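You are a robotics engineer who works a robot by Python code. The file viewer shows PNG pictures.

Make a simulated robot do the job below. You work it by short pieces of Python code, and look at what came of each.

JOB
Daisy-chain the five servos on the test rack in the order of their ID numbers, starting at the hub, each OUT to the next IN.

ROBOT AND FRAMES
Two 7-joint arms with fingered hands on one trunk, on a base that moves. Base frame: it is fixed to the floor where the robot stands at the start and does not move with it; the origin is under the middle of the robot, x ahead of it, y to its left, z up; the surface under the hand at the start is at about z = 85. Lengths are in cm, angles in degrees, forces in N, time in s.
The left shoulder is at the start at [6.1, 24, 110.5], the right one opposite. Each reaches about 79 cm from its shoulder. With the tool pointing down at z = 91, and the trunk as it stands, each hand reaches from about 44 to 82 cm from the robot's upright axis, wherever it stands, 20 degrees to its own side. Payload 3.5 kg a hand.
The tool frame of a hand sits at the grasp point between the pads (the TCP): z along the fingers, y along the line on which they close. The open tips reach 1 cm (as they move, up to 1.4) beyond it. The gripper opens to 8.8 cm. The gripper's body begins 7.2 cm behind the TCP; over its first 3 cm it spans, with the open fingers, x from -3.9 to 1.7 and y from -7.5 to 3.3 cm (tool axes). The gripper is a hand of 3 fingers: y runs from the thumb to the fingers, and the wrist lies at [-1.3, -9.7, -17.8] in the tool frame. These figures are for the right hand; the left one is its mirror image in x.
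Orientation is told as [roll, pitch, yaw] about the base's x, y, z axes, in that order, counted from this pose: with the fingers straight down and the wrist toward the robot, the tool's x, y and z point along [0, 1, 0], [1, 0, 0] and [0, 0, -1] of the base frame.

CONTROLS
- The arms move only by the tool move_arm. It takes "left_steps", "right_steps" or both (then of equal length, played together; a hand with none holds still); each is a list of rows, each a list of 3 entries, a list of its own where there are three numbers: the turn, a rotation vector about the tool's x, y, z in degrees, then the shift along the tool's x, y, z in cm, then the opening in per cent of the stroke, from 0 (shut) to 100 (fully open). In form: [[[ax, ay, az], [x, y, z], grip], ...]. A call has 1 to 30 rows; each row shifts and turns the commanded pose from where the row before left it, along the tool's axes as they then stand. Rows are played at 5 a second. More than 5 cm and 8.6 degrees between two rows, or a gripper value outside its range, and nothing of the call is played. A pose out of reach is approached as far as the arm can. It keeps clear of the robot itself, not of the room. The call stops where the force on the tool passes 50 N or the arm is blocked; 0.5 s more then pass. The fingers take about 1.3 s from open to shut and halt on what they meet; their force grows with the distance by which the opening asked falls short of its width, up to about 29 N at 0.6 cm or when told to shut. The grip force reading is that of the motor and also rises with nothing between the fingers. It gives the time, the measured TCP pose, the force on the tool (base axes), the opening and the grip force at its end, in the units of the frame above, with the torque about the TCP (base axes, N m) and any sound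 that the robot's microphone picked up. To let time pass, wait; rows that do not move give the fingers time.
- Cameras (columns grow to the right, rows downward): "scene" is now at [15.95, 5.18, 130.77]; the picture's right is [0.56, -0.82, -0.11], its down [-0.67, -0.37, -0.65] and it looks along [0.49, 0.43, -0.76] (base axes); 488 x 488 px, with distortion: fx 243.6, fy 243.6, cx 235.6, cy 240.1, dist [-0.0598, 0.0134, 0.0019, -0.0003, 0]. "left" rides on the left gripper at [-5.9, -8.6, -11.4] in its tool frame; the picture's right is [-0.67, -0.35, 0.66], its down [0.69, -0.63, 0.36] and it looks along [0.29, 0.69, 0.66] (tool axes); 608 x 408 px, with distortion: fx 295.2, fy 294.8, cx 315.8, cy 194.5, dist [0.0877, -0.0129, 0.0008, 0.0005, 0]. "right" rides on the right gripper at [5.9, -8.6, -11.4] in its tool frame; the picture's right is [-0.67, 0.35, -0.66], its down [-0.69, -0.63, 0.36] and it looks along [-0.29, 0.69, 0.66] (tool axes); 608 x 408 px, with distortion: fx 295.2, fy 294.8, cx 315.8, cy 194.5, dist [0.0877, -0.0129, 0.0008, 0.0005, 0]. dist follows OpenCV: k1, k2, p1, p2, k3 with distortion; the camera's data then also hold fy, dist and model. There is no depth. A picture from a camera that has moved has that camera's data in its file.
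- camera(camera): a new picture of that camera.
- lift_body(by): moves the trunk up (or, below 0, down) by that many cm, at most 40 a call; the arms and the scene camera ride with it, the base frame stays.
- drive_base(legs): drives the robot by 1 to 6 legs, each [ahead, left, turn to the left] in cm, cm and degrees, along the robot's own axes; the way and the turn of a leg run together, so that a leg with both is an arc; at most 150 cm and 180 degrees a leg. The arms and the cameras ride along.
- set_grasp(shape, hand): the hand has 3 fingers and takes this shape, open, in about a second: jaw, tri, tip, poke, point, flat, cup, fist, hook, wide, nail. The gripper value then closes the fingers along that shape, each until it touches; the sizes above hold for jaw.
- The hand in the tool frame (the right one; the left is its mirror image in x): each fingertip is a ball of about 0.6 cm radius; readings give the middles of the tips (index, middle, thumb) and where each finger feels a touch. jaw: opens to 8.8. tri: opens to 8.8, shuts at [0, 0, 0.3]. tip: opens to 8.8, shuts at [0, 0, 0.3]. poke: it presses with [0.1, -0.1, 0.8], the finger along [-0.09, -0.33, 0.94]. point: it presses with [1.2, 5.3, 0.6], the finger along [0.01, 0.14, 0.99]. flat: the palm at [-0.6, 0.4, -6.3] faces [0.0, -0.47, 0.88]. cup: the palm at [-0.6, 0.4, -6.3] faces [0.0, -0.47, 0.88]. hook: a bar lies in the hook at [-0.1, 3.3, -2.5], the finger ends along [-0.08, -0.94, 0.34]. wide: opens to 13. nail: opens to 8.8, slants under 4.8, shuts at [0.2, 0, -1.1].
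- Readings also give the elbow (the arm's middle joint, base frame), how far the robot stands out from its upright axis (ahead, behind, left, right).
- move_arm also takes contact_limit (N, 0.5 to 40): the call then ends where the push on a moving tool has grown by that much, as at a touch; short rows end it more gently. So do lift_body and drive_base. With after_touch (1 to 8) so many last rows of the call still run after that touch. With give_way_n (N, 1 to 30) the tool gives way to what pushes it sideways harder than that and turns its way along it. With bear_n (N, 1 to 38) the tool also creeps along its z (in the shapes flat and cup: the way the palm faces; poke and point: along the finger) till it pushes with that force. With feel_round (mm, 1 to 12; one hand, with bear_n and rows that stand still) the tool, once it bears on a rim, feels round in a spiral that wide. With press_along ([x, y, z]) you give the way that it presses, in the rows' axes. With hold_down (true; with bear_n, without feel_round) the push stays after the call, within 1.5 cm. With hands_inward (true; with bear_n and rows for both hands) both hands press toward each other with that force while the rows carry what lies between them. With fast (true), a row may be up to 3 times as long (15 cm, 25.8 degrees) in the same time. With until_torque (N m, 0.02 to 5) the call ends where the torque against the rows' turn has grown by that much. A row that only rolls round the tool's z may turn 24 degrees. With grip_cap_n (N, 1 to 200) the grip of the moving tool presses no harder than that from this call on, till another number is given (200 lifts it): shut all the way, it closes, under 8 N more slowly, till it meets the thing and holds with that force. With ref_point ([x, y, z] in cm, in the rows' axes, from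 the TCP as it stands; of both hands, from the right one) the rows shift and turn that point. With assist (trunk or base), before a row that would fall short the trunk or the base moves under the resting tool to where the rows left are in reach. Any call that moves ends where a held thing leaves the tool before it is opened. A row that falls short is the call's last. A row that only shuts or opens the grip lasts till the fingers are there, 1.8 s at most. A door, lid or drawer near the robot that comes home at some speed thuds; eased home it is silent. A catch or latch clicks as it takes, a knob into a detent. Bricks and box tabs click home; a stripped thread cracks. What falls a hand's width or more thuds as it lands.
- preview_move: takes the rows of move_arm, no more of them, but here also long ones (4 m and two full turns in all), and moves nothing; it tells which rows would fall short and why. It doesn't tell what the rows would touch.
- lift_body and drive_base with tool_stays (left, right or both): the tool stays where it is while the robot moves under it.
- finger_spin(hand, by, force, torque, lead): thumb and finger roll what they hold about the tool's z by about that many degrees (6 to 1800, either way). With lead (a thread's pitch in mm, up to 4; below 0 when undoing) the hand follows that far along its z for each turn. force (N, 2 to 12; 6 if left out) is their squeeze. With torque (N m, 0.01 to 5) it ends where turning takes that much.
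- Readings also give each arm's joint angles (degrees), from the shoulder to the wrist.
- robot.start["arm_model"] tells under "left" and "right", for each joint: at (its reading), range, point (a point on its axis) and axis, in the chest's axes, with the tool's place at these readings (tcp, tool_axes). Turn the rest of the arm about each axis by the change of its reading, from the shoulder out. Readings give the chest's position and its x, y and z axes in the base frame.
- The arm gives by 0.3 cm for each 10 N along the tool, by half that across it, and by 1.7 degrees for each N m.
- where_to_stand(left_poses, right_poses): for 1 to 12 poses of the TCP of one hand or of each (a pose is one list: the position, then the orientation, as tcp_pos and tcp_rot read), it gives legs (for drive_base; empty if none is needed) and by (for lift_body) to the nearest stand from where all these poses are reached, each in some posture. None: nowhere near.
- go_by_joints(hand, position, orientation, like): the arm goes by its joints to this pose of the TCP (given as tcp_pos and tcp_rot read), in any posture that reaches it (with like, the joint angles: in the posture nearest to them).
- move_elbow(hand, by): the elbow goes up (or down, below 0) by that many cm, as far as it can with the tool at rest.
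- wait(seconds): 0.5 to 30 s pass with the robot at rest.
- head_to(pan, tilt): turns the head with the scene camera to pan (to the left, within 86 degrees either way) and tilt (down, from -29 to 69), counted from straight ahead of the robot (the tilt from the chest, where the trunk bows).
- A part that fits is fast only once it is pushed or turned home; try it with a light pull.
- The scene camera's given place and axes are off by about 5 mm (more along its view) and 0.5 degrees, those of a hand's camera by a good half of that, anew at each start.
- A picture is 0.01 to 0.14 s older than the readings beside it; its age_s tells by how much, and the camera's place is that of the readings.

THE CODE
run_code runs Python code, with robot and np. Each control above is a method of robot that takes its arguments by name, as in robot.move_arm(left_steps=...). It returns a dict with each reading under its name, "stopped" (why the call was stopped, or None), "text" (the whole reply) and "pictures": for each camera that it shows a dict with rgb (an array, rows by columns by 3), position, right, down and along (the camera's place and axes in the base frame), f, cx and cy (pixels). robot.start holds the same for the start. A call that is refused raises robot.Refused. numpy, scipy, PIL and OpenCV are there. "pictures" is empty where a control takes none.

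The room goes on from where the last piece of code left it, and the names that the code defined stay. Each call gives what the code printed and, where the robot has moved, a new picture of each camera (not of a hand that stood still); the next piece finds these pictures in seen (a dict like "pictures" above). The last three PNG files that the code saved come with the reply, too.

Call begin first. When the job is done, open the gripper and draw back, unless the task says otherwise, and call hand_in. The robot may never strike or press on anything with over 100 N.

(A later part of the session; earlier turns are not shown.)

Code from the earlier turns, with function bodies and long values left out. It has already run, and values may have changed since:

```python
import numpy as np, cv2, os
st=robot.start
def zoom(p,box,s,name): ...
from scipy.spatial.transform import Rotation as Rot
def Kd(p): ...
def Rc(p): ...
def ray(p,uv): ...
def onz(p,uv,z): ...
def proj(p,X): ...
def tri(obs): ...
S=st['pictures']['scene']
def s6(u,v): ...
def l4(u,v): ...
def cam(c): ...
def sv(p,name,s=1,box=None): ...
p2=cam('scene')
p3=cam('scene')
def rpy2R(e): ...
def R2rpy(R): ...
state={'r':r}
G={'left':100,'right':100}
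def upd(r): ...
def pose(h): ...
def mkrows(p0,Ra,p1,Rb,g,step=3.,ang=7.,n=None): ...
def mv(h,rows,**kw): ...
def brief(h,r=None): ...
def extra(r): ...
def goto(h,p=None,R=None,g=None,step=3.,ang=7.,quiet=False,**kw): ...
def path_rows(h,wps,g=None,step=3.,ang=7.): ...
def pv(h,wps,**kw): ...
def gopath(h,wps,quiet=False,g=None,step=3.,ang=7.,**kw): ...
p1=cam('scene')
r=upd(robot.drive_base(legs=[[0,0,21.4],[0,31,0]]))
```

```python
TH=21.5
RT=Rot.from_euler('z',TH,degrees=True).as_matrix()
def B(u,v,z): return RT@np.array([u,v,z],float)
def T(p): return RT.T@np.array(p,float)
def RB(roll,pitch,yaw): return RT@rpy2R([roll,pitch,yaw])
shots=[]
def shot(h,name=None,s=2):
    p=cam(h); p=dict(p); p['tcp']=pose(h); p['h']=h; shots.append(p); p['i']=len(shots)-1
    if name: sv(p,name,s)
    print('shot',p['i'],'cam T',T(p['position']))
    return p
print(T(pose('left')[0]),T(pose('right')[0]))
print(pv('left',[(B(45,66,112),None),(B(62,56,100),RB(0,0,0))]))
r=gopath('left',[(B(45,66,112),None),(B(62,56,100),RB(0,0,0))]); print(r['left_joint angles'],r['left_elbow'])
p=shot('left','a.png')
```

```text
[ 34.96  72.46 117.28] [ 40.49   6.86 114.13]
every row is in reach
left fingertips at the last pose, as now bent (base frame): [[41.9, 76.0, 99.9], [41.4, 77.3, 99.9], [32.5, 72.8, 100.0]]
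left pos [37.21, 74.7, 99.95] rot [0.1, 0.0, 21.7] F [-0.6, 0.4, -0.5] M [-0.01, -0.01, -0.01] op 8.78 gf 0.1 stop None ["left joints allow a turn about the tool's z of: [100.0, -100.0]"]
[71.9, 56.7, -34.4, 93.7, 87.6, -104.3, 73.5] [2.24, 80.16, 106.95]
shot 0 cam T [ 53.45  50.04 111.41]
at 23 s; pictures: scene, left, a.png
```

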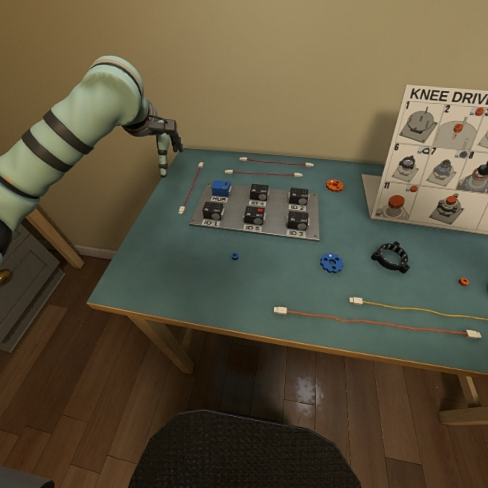

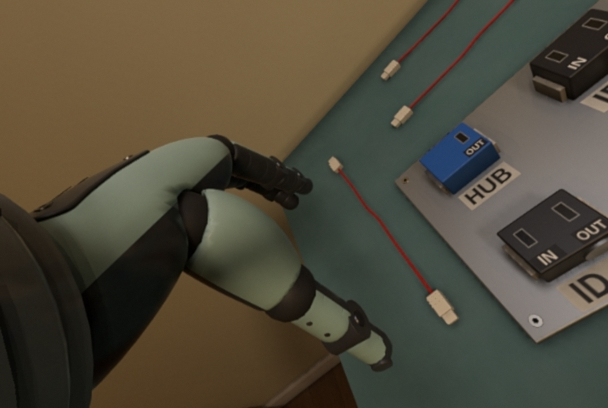

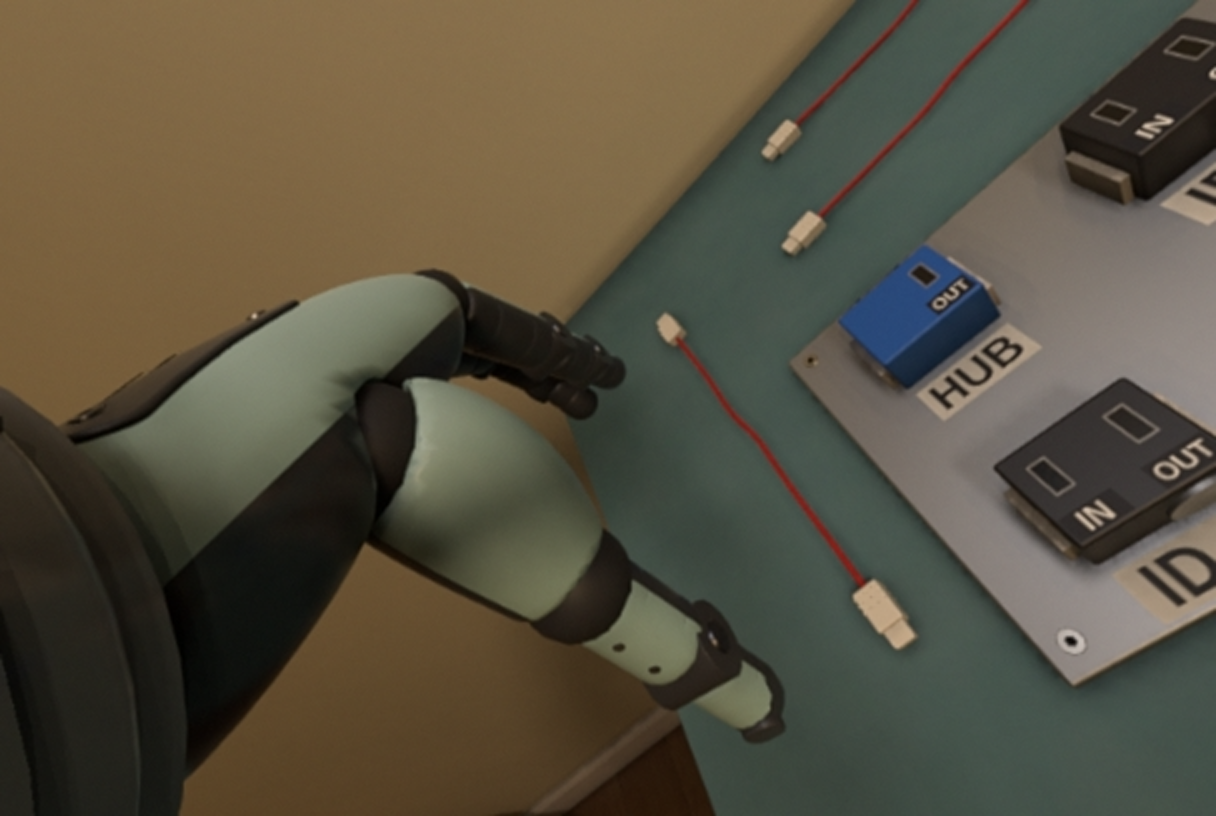

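```python
r=goto('left',B(66,54,95),RB(0,0,0)); p=shot('left','a.png')
r=goto('left',B(74,52,95),RB(0,0,0)); p=shot('left','b.png')
r=goto('left',B(74,41,95),RB(0,0,0)); p=shot('left','c.png')
print(r['left_joint angles'],r['left_elbow'],r['chest position'])
```

```text
left pos [41.68, 74.5, 94.99] rot [0.2, 0.1, 21.2] F [0.9, 0.6, 0.1] M [-0.01, 0.05, -0.01] op 8.78 gf 0.1 stop None ["left joints allow a turn about the tool's z of: [80.0, -90.0]"]
shot 1 cam T [ 57.39  48.37 106.45]
left pos [49.87, 75.44, 95.21] rot [0.2, 0.0, 21.7] F [0.1, 0.0, -0.8] M [0.01, 0.0, 0.01] op 8.78 gf 0.0 stop None ["left joints allow a turn about the tool's z of: [40.0, -40.0]"]
shot 2 cam T [ 65.38  46.02 106.51]
left pos [53.58, 65.24, 94.77] rot [-0.4, 0.0, 21.7] F [0.0, 0.3, 0.9] M [0.0, -0.02, 0.0] op 8.78 gf 0.2 stop None ["left joints allow a turn about the tool's z of: [40.0, -30.0]"]
shot 3 cam T [ 65.15  35.24 106.24]
[89.5, 22.2, -41.5, 43.7, 65.4, -84.2, 57.7] [15.56, 65.21, 107.88] [-8.75, 30.02, 110.75]
at 27 s; pictures: scene, left, a.png, b.png, c.png
```

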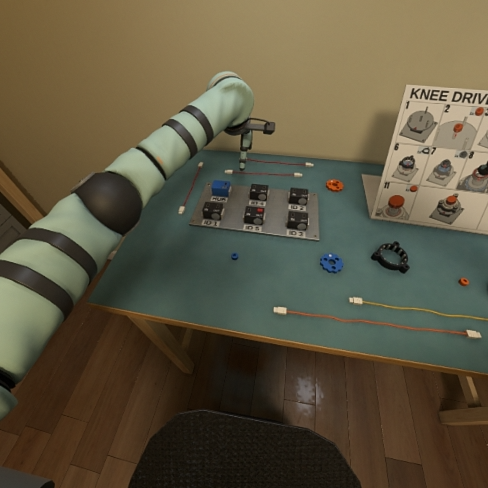

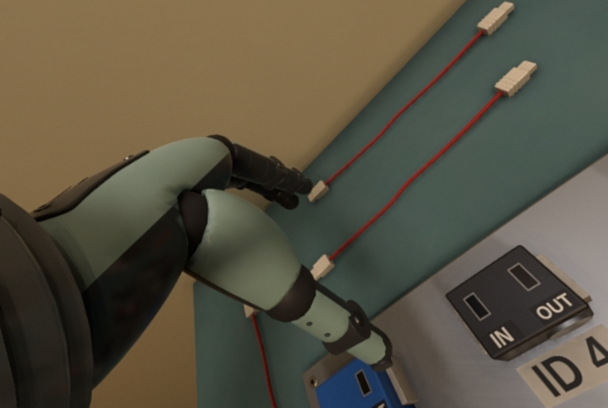

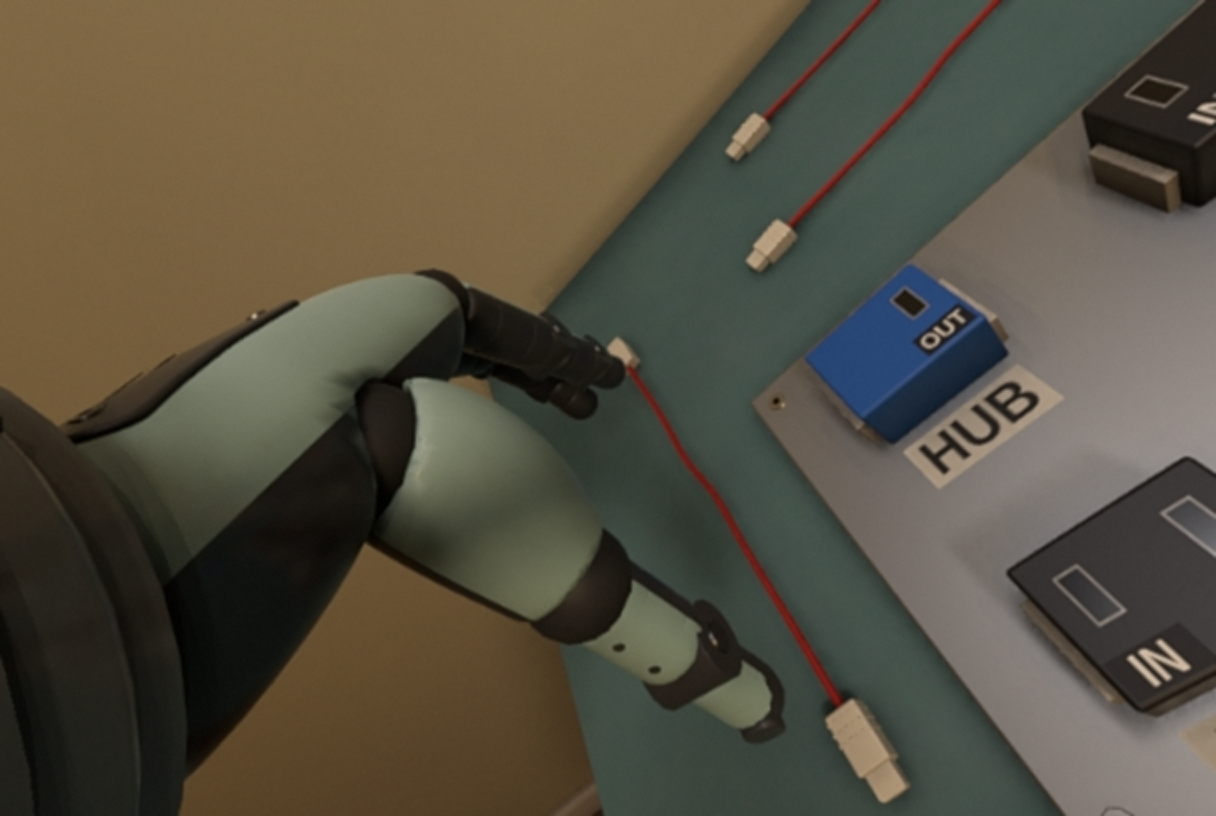

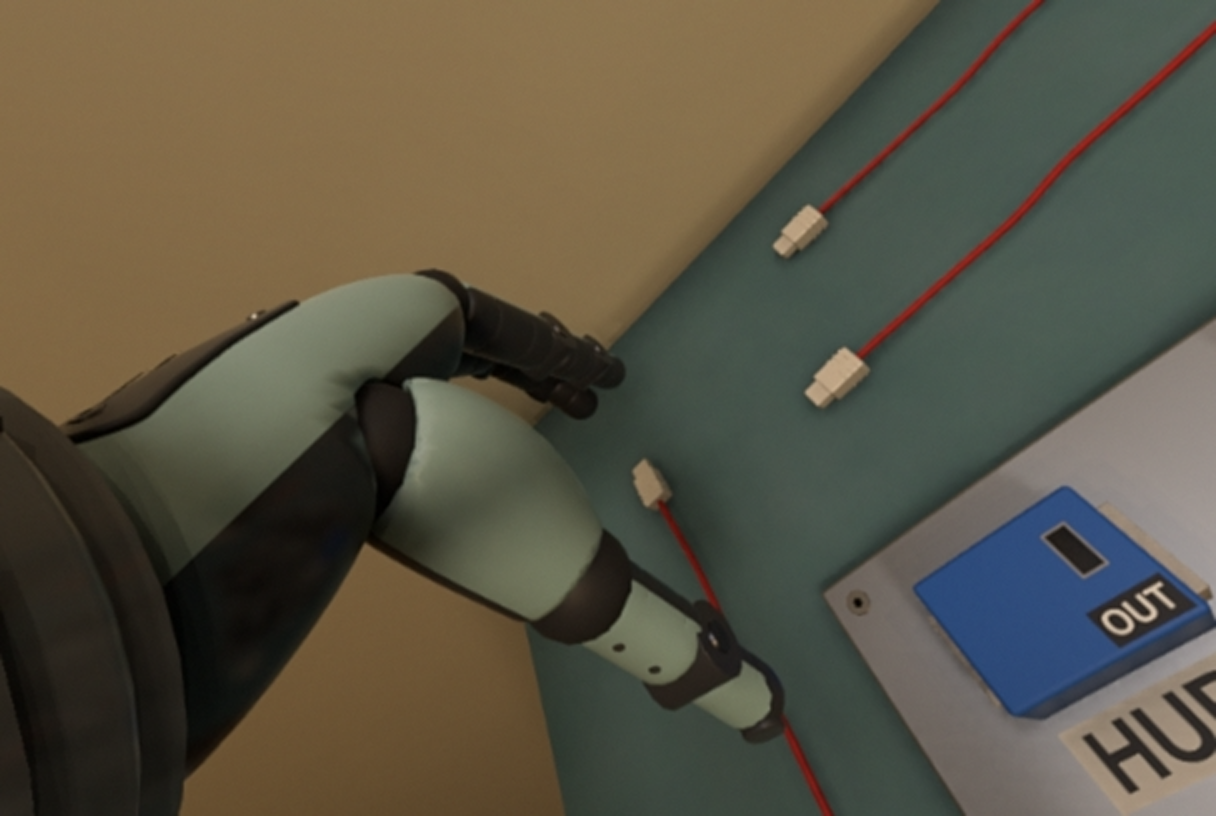

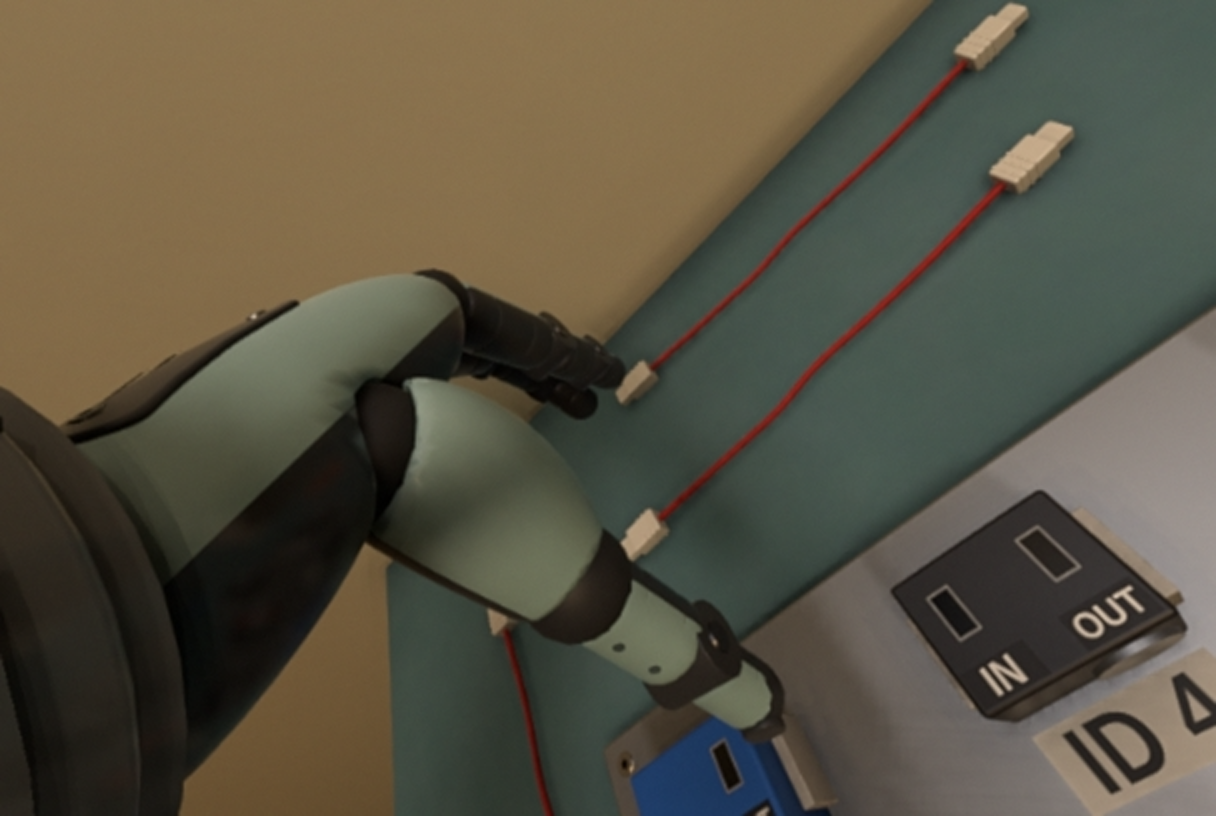

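```python
h2=lambda u,v:((u+.5)/2-.5,(v+.5)/2-.5)
def triT(obs):
    X,e=tri([(shots[i],h2(*uv)) for i,uv in obs]); print(T(X),e); return T(X)
print('hub out');triT([(0,(923,274)),(1,(909,302)),(2,(1074,549)),(3,(726,765))])
print('screw BL');triT([(0,(812,360)),(1,(777,403)),(2,(858,602)),(3,(626,764))])
print('id4 in');triT([(0,(1113,113)),(1,(1156,92)),(3,(953,613))])
print('id4 out');triT([(0,(1189,47)),(3,(1046,553))])
print('id1 in');triT([(0,(1050,476)),(1,(1089,595))])
print('c2 left plug');triT([(0,(808,226)),(1,(776,237)),(2,(843,368)),(3,(646,528))])
print('c1 left plug');triT([(0,(786,132)),(1,(752,128)),(2,(806,222)),(3,(637,378))])
print('c3 front plug');triT([(0,(878,602)),(1,(860,735))])
print('body',tri([(p2,(178,273)),(p3,(235,391)),(S,(228,398))]))
```

```text
hub out
[69.59 45.88 88.68] [array([0.5, 0.2]), array([ 1.6, -0.9]), array([-3.2, -0.1]), array([-0.3,  0.3])]
screw BL
[72.28 51.67 85.77] [array([-0.1,  0.5]), array([ 1.2, -1.2]), array([-1.3,  0.5]), array([-0.1,  0. ])]
id4 in
[69.53 38.02 88.51] [array([-0.4,  0.5]), array([ 1.1, -0.6]), array([-0.6, -0.3])]
id4 out
[69.47 35.39 88.59] [array([0.1, 0. ]), array([-0.1, -0. ])]
id1 in
[60.59 48.68 88.91] [array([-0.3,  0. ]), array([ 0.4, -0. ])]
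c2 left plug
[79.62 46.75 85.56] [array([-0. , -0.1]), array([ 0.8, -0.8]), array([-1.7,  0.7]), array([0.5, 0.3])]
c1 left plug
[86.75 43.38 85.81] [array([-0.4,  0. ]), array([ 0.9, -1.2]), array([-1.3,  0.8]), array([0.7, 0.3])]
c3 front plug
[61.27 56.14 86.27] [array([0.4, 0.1]), array([-0.5, -0.2])]
body (array([18.08, 12.05, 85.1 ]), [array([-10.5,   7. ]), array([ 3.5, -0.3]), array([ 9.7, -0.1])])
at 27 s; pictures: none, as the robot has not moved
```

```python
import time
AM=st['arm_model']
def fk(h,q,all_=False):
    m=AM[h];R=np.eye(3);t=np.zeros(3);pts=[];axs=[]
    for i in range(7):
        a=np.array(m['axis'][i]);a=a/np.linalg.norm(a);p=np.array(m['point'][i])
        pts.append(R@p+t);axs.append(R@a)
        Ri=Rot.from_rotvec(a*np.radians(q[i]-m['at'][i])).as_matrix()
        t=R@(p-Ri@p)+t;R=R@Ri
    P=R@np.array(m['tcp'])+t;Q=R@np.array(m['tool_axes']).T
    return (P,Q,pts,axs) if all_ else (P,Q)
def chest():
    r=state['r'];return np.array(r['chest position']),np.array(r['chest axes']).T
for h in('left','right'):
    c,C=chest();P,Q=fk(h,state['r'][h+'_joint angles']);print(c+C@P,R2rpy(C@Q),state['r'][h+'_tcp_pos'],state['r'][h+'_tcp_rot'])
ql=state['r']['left_joint angles']
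print(fk('left',ql)[0])
import itertools
Pl,Ql=fk('left',ql)
for s in itertools.product([1,-1],repeat=4):
    q=[ql[0],ql[1],ql[2]*s[0],ql[3],ql[4]*s[1],ql[5]*s[2],ql[6]*s[3]]
    P,Q=fk('right',q)
    if np.linalg.norm(P*[1,-1,1]-Pl)<2: print(s,P,Q,Ql)
def P6(u,v,z,ro,pi,ya): return list(map(float,B(u,v,z)))+list(map(float,R2rpy(RB(ro,pi,ya))))
print(robot.where_to_stand(left_poses=[P6(86.7,43.4,86,45,0,0)],right_poses=[P6(86.7,24,86,-45,0,0)])['text'])
print(robot.where_to_stand(left_poses=[P6(79.7,46.7,86,45,0,0)],right_poses=[P6(79.7,28,86,-45,0,0)])['text'])
print(RT.T@RB(45,0,0))
```

```text
[53.44 65.06 95.08] [-0.27 -0.14 21.73] [53.58, 65.24, 94.77] [-0.4, 0.0, 21.7]
[ 35.14  20.74 114.22] [ 0.41 -0.31 42.19] [35.33, 20.94, 114.14] [0.5, -0.2, 42.4]
[72.52  8.86 -1.84]
(1, 1, 1, 1) [72.51 -9.16 -1.87] [[-0.01  0.98  0.19]
 [ 1.    0.01  0.01]
 [ 0.01  0.19 -0.98]] [[ 0.01  0.98  0.19]
 [ 1.   -0.01 -0.01]
 [-0.    0.19 -0.98]]
legs: [[22.5, 0.0, 0.0]]
by: 0.0
legs: [[22.5, 0.0, 0.0]]
by: 0.0
[[-0.    1.   -0.  ]
 [ 0.71  0.    0.71]
 [ 0.71  0.   -0.71]]
at 27 s; pictures: scene
```

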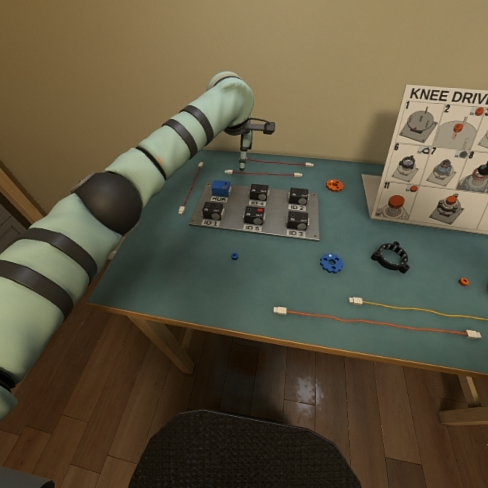

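```python
from scipy.optimize import least_squares
def ik(h,p,R,q0,ch=None,w=0.002):
    c,C=ch or chest();Pt=C.T@(p-c);Qt=C.T@R
    lo=np.array(AM[h]['range'])[:,0]+2;hi=np.array(AM[h]['range'])[:,1]-2
    q0=np.clip(q0,lo+.1,hi-.1)
    def f(q):
        P,Q=fk(h,q);return np.r_[P-Pt,Rot.from_matrix(Q@Qt.T).as_rotvec()*20,w*(q-q0)]
    s=least_squares(f,q0,bounds=(lo,hi),max_nfev=60)
    P,Q,pts,_=fk(h,s.x,True)
    return s.x,np.linalg.norm(s.fun[:6]),T(c+C@pts[3])
c,C=chest();print(T(c))
q0=np.array([71.9,56.7,-34.4,93.7,87.6,-104.3,73.5])
for du in (0,8,14):
  ch=(c+B(du,2,0),C);print('du',du)
  for n,h,a in [('c1 L','left',(86.7,43.4,85.6,45,0,0)),('c2 L','left',(79.7,46.7,85.6,45,0,0)),('c1 R','right',(86.7,24,85.6,-45,0,0)),('c2 R','right',(79.7,28,85.6,-45,0,0)),
     ('in1','left',(60.5,48.6,90,-45,0,0)),('hub','right',(69.6,45.9,90,45,0,0)),('in2','left',(69.5,27.4,90,-45,0,0)),('out2','right',(69.5,24.8,90,45,0,0))]:
    q,e,el=ik(h,B(*a[:3]),RB(*a[3:]),q0,ch);print(n,np.round(q),round(e,2),el)
```

```text
[  2.86  31.14 110.75]
du 0
c1 L [ 93.   5. -77.  11.  43. -53.  46.] 11.36 [ 36.79  47.5  105.57]
c2 L [ 93.   4. -75.  11.  46. -64.  47.] 5.47 [ 36.7   47.28 105.46]
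c1 R [ 93.   5. -80.  11.  45. -54.  47.] 11.22 [ 37.21  19.16 105.53]
c2 R [ 95.  -0. -88.  11.  58. -66.  54.] 7.39 [ 36.05  22.12 105.6 ]
in1 [ 45.  42. -18.  94.  83. -66.  62.] 0.0 [25.97 73.8  93.25]
hub [ 80.   9. -41.  44.  64. -46.  68.] 0.0 [ 37.01  15.09 101.1 ]
in2 [ 73.  16. -37.  56.  67. -51.  65.] 0.0 [36.05 56.79 98.96]
out2 [ 62.  32. -26.  68.  80. -59.  55.] 0.0 [33.86  0.1  96.57]
du 8
c1 L [ 94.   2. -78.  11.  50. -67.  50.] 5.59 [ 44.18  45.78 105.52]
c2 L [ 92.   3. -72.  16.  49. -83.  55.] 0.03 [ 44.43  46.72 105.11]
c1 R [ 93.   2. -73.  11.  45. -68.  51.] 5.52 [ 44.54  20.93 105.48]
c2 R [ 95.  -5. -80.  11.  57. -82.  59.] 2.23 [ 42.99  24.1  105.42]
in1 [ 32.  45. -13. 114.  79. -70.  72.] 0.0 [28.3  76.43 91.07]
hub [ 67.  14. -40.  76.  50. -62.  92.] 0.0 [42.73 10.34 95.2 ]
in2 [ 61.  21. -36.  84.  57. -64.  86.] 0.0 [40.86 61.02 93.91]
out2 [ 50.  37. -25.  94.  73. -65.  72.] 0.0 [37.27 -4.28 93.1 ]
du 14
c1 L [ 93.  -2. -65.  11.  42. -79.  54.] 1.56 [ 49.57  44.41 105.35]
c2 L [  82.   20.  -67.   61.   55. -115.   78.] 0.0 [ 51.35  56.63 102.38]
c1 R [ 93.  -2. -64.  11.  41. -81.  55.] 1.55 [ 49.86  22.35 105.31]
c2 R [  88.    5.  -69.   40.   55. -111.   77.] 0.0 [ 50.86  18.73 103.58]
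in1 [ 22.  45.  -8. 127.  77. -74.  77.] 0.0 [29.71 77.22 89.41]
hub [ 60.  15. -41.  93.  46. -72. 102.] 0.0 [46.72  8.7  92.28]
in2 [ 54.  22. -36. 100.  53. -73.  96.] 0.0 [44.37 62.72 91.2 ]
out2 [ 41.  40. -23. 109.  69. -70.  82.] 0.0 [39.78 -6.36 91.13]
at 27 s; pictures: none, as the robot has not moved
```

```python
wps=[(B(66,50,102),RB(0,0,0)),(B(48,60,105),RB(0,0,-75))]
print(pv('left',wps))
r=gopath('left',wps);print(r['left_joint angles'],T(r['left_elbow']))
p=shot('left','a.png')
```

```text
every row is in reach
left fingertips at the last pose, as now bent (base frame): [[25.2, 69.3, 105.0], [26.4, 70.0, 104.9], [19.8, 77.5, 105.2]]
left pos [22.55, 73.43, 105.31] rot [0.2, -0.1, -53.9] F [0.4, 0.0, -0.4] M [0.03, 0.02, 0.01] op 8.78 gf 0.0 stop None ["left joints allow a turn about the tool's z of: [20.0, -130.0]"]
[57.6, 68.1, -9.7, 97.5, 146.7, -118.9, 5.7] [ 25.01  79.47 107.18]
shot 4 cam T [ 40.01  67.04 116.76]
at 30 s; pictures: scene, left, a.png
```

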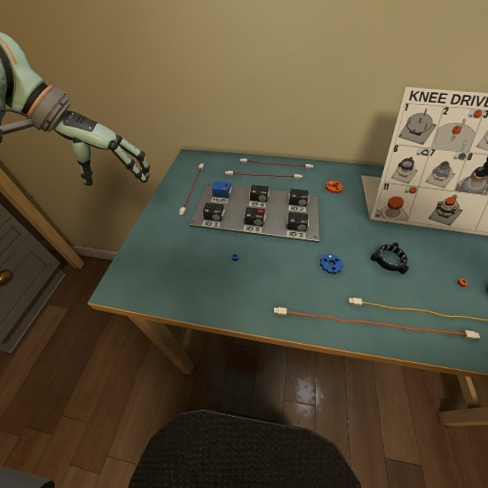

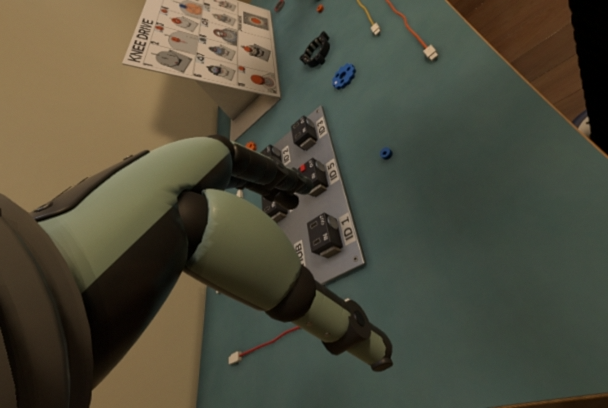

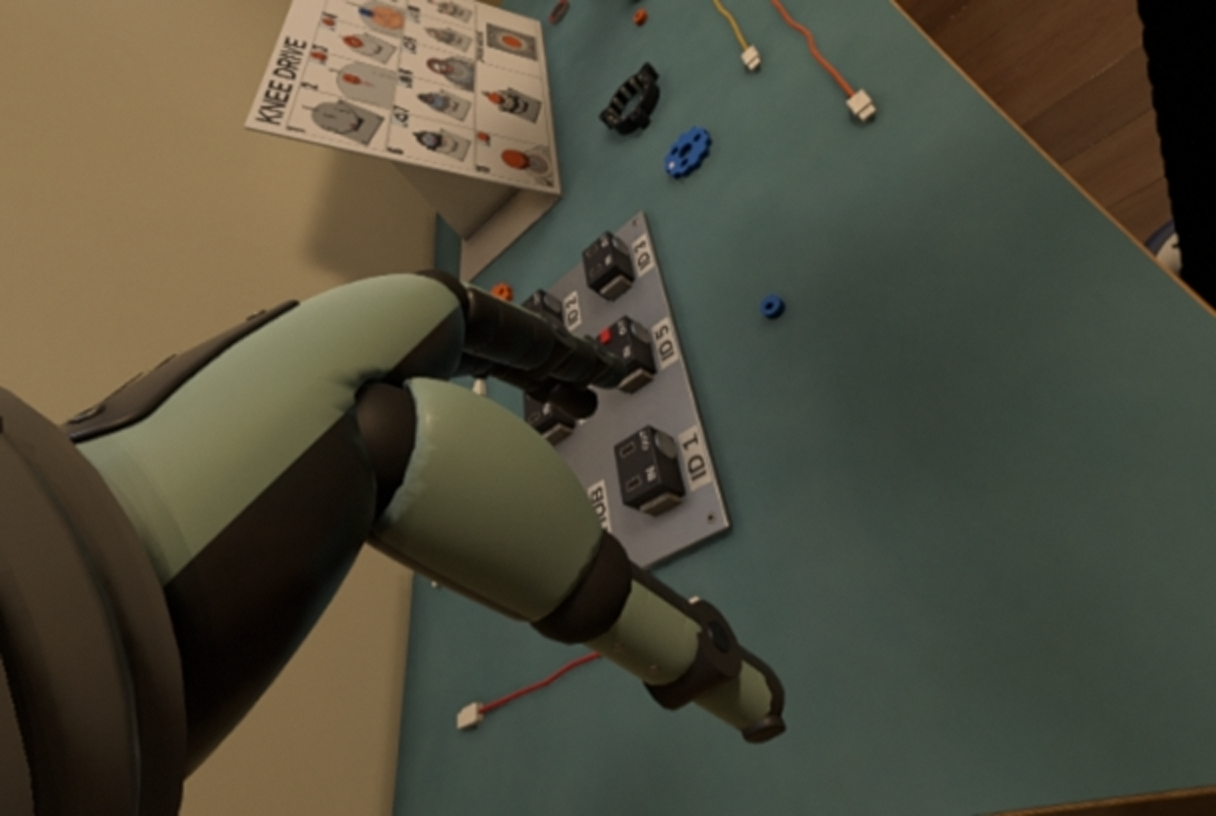

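```python
def onv(p,uv,v):
    o,d=ray(p,uv);o=T(o);d=T(d);return o+d*(v-o[1])/d[1]
for uv in [(1140,0),(1160,150),(1180,270)]:
    print([onv(p,h2(*uv),v) for v in (42,31,20)])
print(T(onz(p,h2(900,8),85)),T(onz(p,h2(1210,310),85)))
wps=[(B(36,66,103),RB(0,25,-85))]
print(pv('left',wps))
```

```text
[array([28.28, 42.  , 91.35]), array([23.14, 31.  , 80.18]), array([17.99, 20.  , 69.02])]
[array([28.3 , 42.  , 81.35]), array([23.16, 31.  , 65.8 ]), array([18.01, 20.  , 50.24])]
[array([28.25, 42.  , 68.45]), array([23.09, 31.  , 47.23]), array([17.92, 20.  , 26.01])]
[32.17 22.33 85.  ] [32.61 52.8  85.  ]
every row is in reach
left fingertips at the last pose, as now bent (base frame): [[11.0, 70.5, 100.7], [12.2, 71.1, 100.6], [7.4, 78.7, 105.0]]
at 30 s; pictures: scene
```

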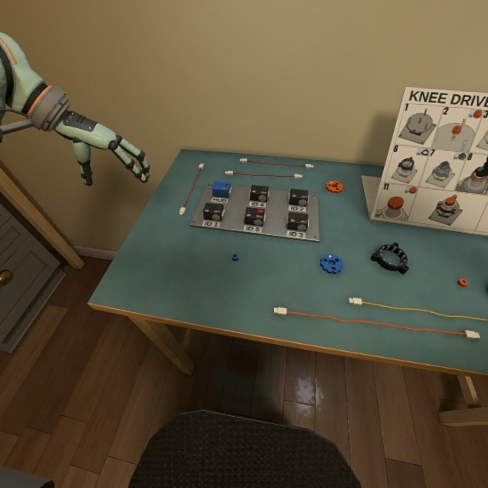

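```python
r=gopath('left',wps);print(r['left_joint angles'],T(r['left_elbow']))
p=shot('left','a.png')
```

```text
left pos [9.32, 74.48, 103.12] rot [-0.1, 25.3, -63.7] F [0.4, -0.7, 0.3] M [0.02, 0.0, 0.0] op 8.78 gf 0.1 stop None ["left joints allow a turn about the tool's z of: [10.0, -80.0]"]
[43.9, 89.8, -6.1, 120.0, 157.3, -126.4, 6.7] [ 16.51  83.97 112.88]
shot 5 cam T [ 29.85  68.32 117.1 ]
at 32 s; pictures: scene, left, a.png
```

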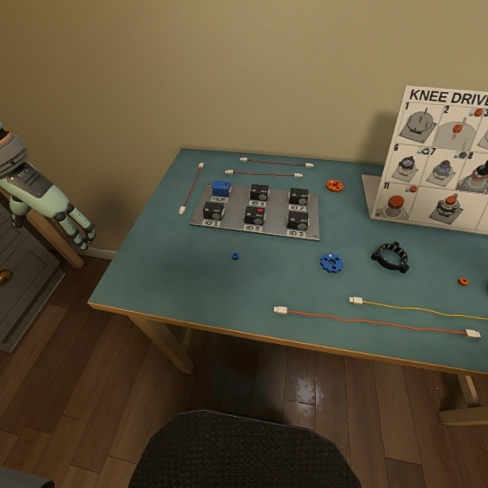

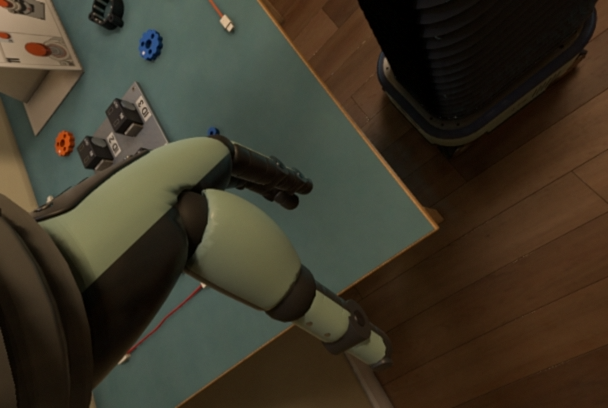

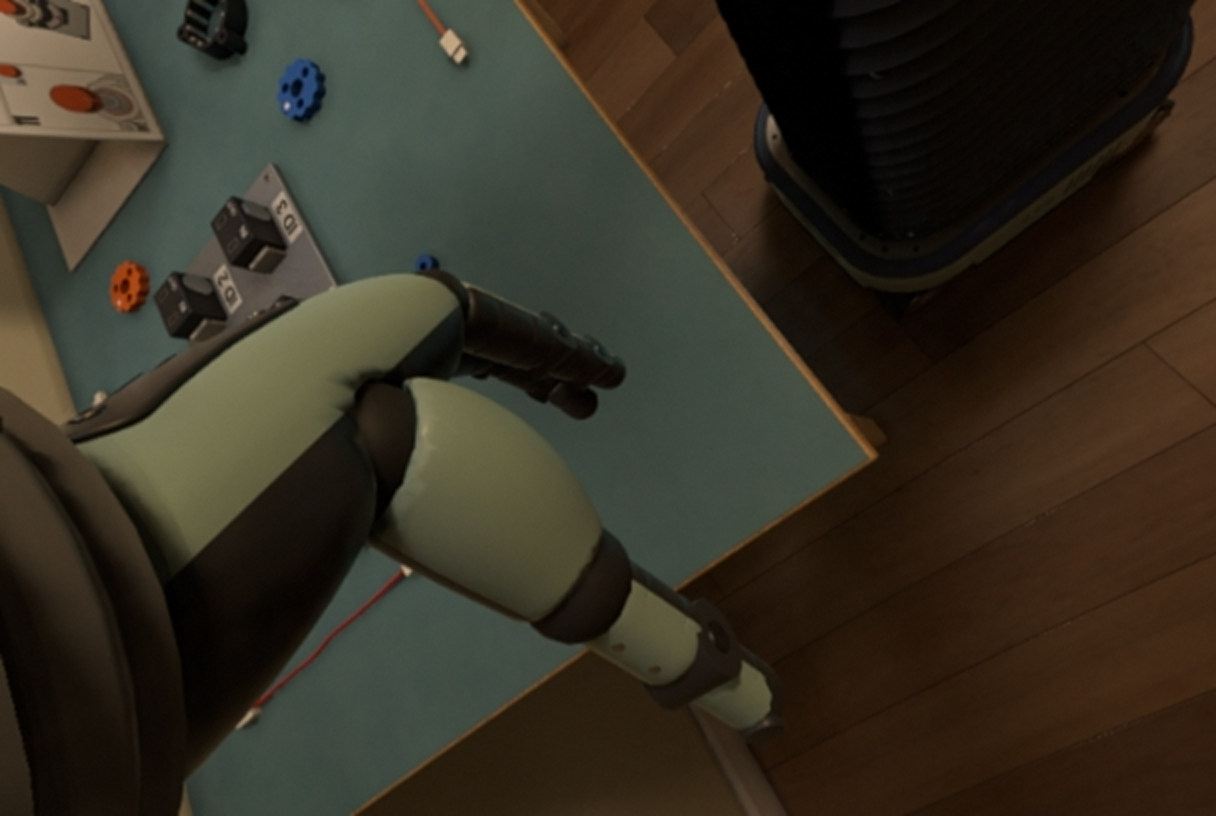

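```python
for uv in [(718,0),(745,55),(768,105)]:
    print([onv(p,h2(*uv),v) for v in (42,31,20,15)])
for uv in [(755,130),(770,195),(860,285),(905,292),(1170,95)]: print(T(onz(p,h2(*uv),12)))
print('corner',T(onz(p,h2(876,457),85)))
ps=seen['scene']
for z in (60,70,75,80,85,90): print(z,T(onz(ps,(200,409),z)),T(onz(ps,(290,427),z)),T(onz(ps,(135,470),z)),T(onz(ps,(358,487),z)))
```

```text
[array([23.35, 42.  , 84.7 ]), array([20.64, 31.  , 71.16]), array([17.92, 20.  , 57.62]), array([16.69, 15.  , 51.46])]
[array([23.29, 42.  , 79.09]), array([20.55, 31.  , 63.21]), array([17.8 , 20.  , 47.33]), array([16.56, 15.  , 40.11])]
[array([23.33, 42.  , 72.47]), array([20.6 , 31.  , 53.82]), array([17.88, 20.  , 35.18]), array([16.64, 15.  , 26.7 ])]
[18.75  8.1  12.  ]
[24.05 19.7  12.  ]
[23.07 43.01 12.  ]
[18.95 48.51 12.  ]
[-19.8   48.85  12.  ]
corner [32.57 67.89 85.  ]
60 [20.06 44.52 60.  ] [20.34 22.86 60.  ] [ 6.28 55.56 60.  ] [12.38  8.33 60.  ]
70 [19.66 42.86 70.  ] [19.89 24.28 70.  ] [ 7.84 52.34 70.  ] [13.07 11.81 70.  ]
75 [19.45 42.04 75.  ] [19.67 24.99 75.  ] [ 8.61 50.72 75.  ] [13.41 13.56 75.  ]
80 [19.25 41.21 80.  ] [19.45 25.7  80.  ] [ 9.39 49.11 80.  ] [13.76 15.3  80.  ]
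85 [19.05 40.38 85.  ] [19.23 26.41 85.  ] [10.17 47.5  85.  ] [14.1  17.04 85.  ]
90 [18.85 39.55 90.  ] [19.01 27.12 90.  ] [10.94 45.89 90.  ] [14.45 18.78 90.  ]
at 32 s; pictures: none, as the robot has not moved
```

```python
wps=[(B(46,60,106),RB(0,0,-30)),(B(48,56,106),RB(0,0,0))]
r=gopath('left',wps);print(r['left_joint angles'],T(r['left_elbow']))
ql=np.array(r['left_joint angles'])
pr=B(46,6,110);Rr_=RB(0,0,0)
q,e,el=ik('right',pr,Rr_,ql);print(q,e,el)
try:
    r=upd(robot.go_by_joints(hand='right',position=list(map(float,pr)),orientation=list(map(float,R2rpy(Rr_))),like=list(map(float,q))));brief('right');print(r['right_joint angles'],T(r['right_elbow']))
except robot.Refused as e: print('refused',e)
```

```text
left pos [24.31, 69.88, 106.03] rot [-0.2, 0.0, 22.0] F [-0.5, -0.7, 0.7] M [0.02, 0.02, 0.01] op 8.78 gf 0.0 stop None ["left joints allow a turn about the tool's z of: [100.0, -100.0]"]
[72.0, 78.4, -31.5, 124.0, 109.5, -111.5, 95.1] [ 24.16  80.12 113.47]
[  77.81   84.06  -30.85  125.48  119.28 -114.92   97.96] 0.00029600743352222277 [ 23.76 -18.53 116.52]
right pos [40.55, 22.28, 110.1] rot [0.0, 0.0, 21.6] F [-0.4, -0.8, -0.7] M [-0.02, 0.02, -0.01] op 8.78 gf 0.1 stop None []
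[80.1, 87.4, -33.0, 126.0, 119.9, -111.6, 95.9] [ 22.38 -18.44 117.39]
at 39 s; pictures: scene, right, left
```

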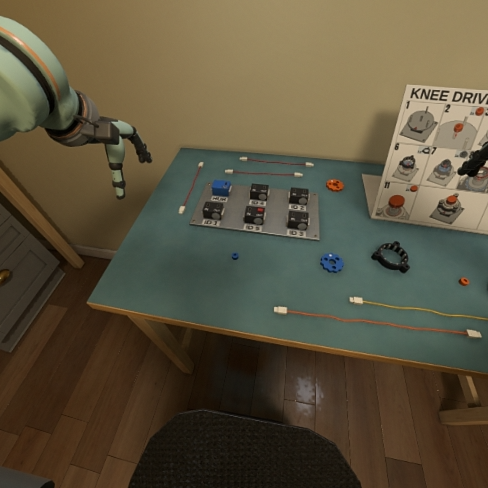

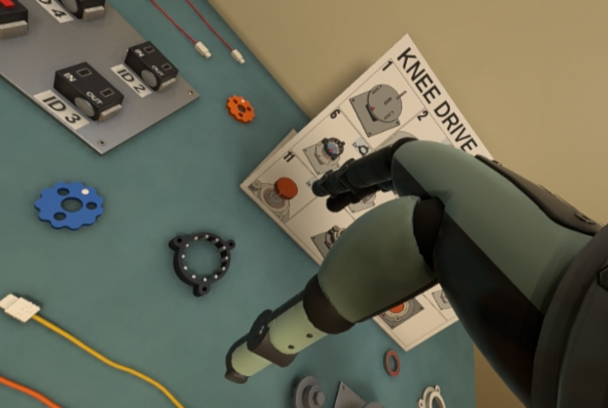

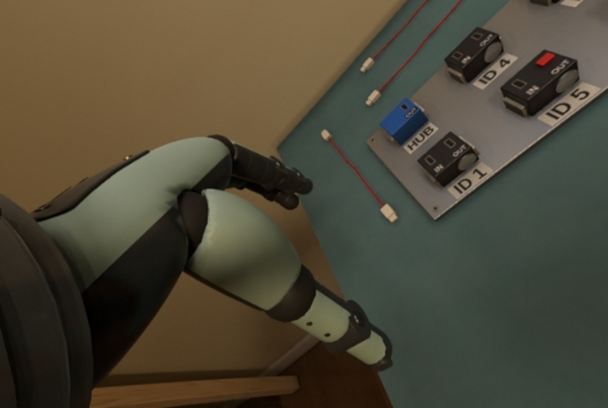

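```python
X,e=tri([(seen['scene'],(406.5,84)),(seen['right'],(407,35))]);print('card top left',T(X),e)
X,e=tri([(seen['scene'],(370,218)),(seen['right'],(240,186))]);print('card bottom left',T(X),e)
r=upd(robot.drive_base(legs=[[8.5,3.5,0]]));print(r['stopped'],extra(r),r['robot x, y, heading'],T(r['robot x, y, heading'][:2]+[0]),r['clock'])
print(T(r['chest position']),r['chest axes'],r['trunk travel left (down, up)'])
r=upd(robot.lift_body(by=-4));print(r['stopped'],extra(r));print(T(r['chest position']),RT.T@np.array(r['chest axes']).T,r['trunk travel left (down, up)'],T(r['left_tcp_pos']))
r=upd(robot.lift_body(by=10));print(r['stopped'],extra(r));print(T(r['chest position']),RT.T@np.array(r['chest axes']).T,r['trunk travel left (down, up)'],T(r['left_tcp_pos']))
```

```text
card top left [ 83.35   6.7  110.69] [array([-0.8,  1.6]), array([ 2.3, -1.5])]
card bottom left [65.75  7.87 84.83] [array([0.9, 1.8]), array([ 0.8, -3.3])]
None [] [-5.2, 34.82, 22.4] [ 7.92 34.3   0.  ] 41.1
[ 11.13  34.79 110.93] [[0.9083, 0.3717, -0.1917], [-0.3787, 0.9255, -0.0001], [0.1774, 0.0727, 0.9815]] [-18.7, 26.8]
None []
[ 12.51  34.84 106.68] [[ 0.97 -0.01  0.24]
 [ 0.01  1.    0.  ]
 [-0.24  0.    0.97]] [-14.7, 30.8] [ 56.29  59.78 102.1 ]
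None []
[  8.84  34.6  117.1 ] [[ 0.99 -0.01  0.12]
 [ 0.01  1.    0.  ]
 [-0.12  0.    0.99]] [-24.7, 20.8] [ 56.69  59.73 111.88]
at 44 s; pictures: scene, right, left
```

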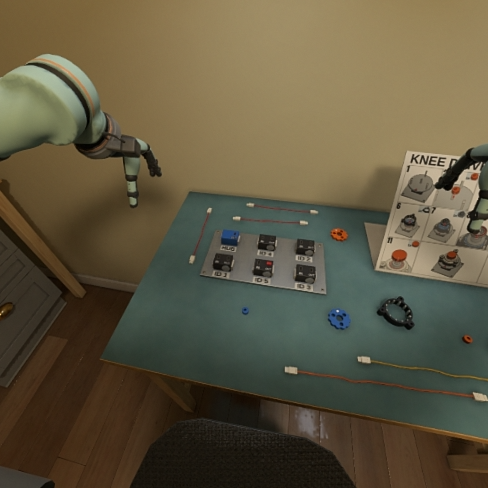

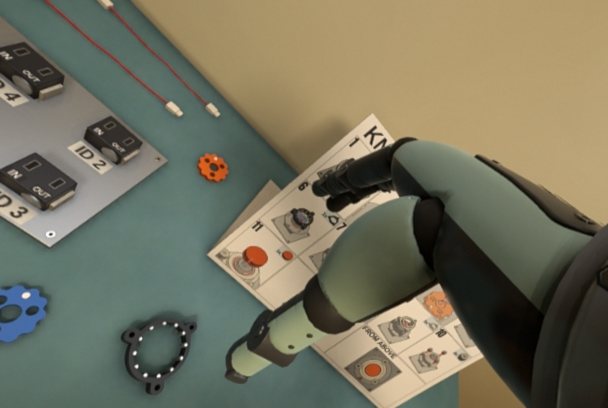

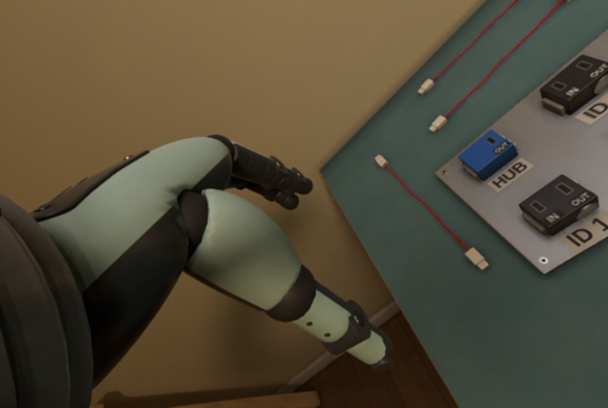

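```python
r=upd(robot.lift_body(by=-5))
for h in ('left','right'):
    r=upd(robot.set_grasp(shape='tip',hand=h));print(r[h+'_fingertips'],r[h+'_opening'])
for g in (40,25,14,0):
    r=mv('left',[[[0,0,0],[0,0,0],g]]*3);print(g,r['left_fingertips'],r['left_opening'],r['left_gripper_force'])
    if g==14: p=shot('left','a.png'); ps=cam('scene'); sv(ps,'b.png',4,(0,50,240,260))
for g in (40,25,14):
    r=mv('right',[[[0,0,0],[0,0,0],g]]*3);print(g,r['right_fingertips'],r['right_opening'])
r=mv('left',[[[0,0,0],[0,0,0],25]]*3)
```

```text
[[-0.09, 4.93, 0.2], [0.68, -0.31, -3.44], [0.05, -5.08, 0.1]] 8.78
[[0.12, 4.8, 0.23], [-0.68, -0.3, -3.46], [0.05, -4.89, 0.08]] 8.78
40 [[0.05, 2.26, 0.34], [0.75, -0.25, -3.91], [0.01, -2.39, 0.36]] 3.44 0.1
25 [[-0.02, 1.37, 0.28], [0.71, -0.27, -4.02], [0.0, -1.5, 0.28]] 1.72 0.0
14 [[0.14, 1.23, 0.32], [0.71, -0.27, -4.02], [0.03, -1.18, 0.2]] 1.18 0.0
shot 6 cam T [ 47.97  54.06 118.43]
0 [[-0.18, 0.26, 0.28], [0.67, -0.28, -4.18], [0.06, -0.52, 0.34]] 0.0 28.8
40 [[0.02, 2.46, 0.34], [-0.69, -0.29, -3.84], [-0.04, -2.44, 0.27]] 3.31
25 [[-0.01, 1.75, 0.31], [-0.69, -0.33, -3.94], [0.01, -1.72, 0.22]] 2.27
14 [[-0.01, 1.27, 0.36], [-0.69, -0.33, -3.94], [0.0, -1.3, 0.33]] 1.02
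at 60 s; pictures: scene, right, left, a.png, b.png
```

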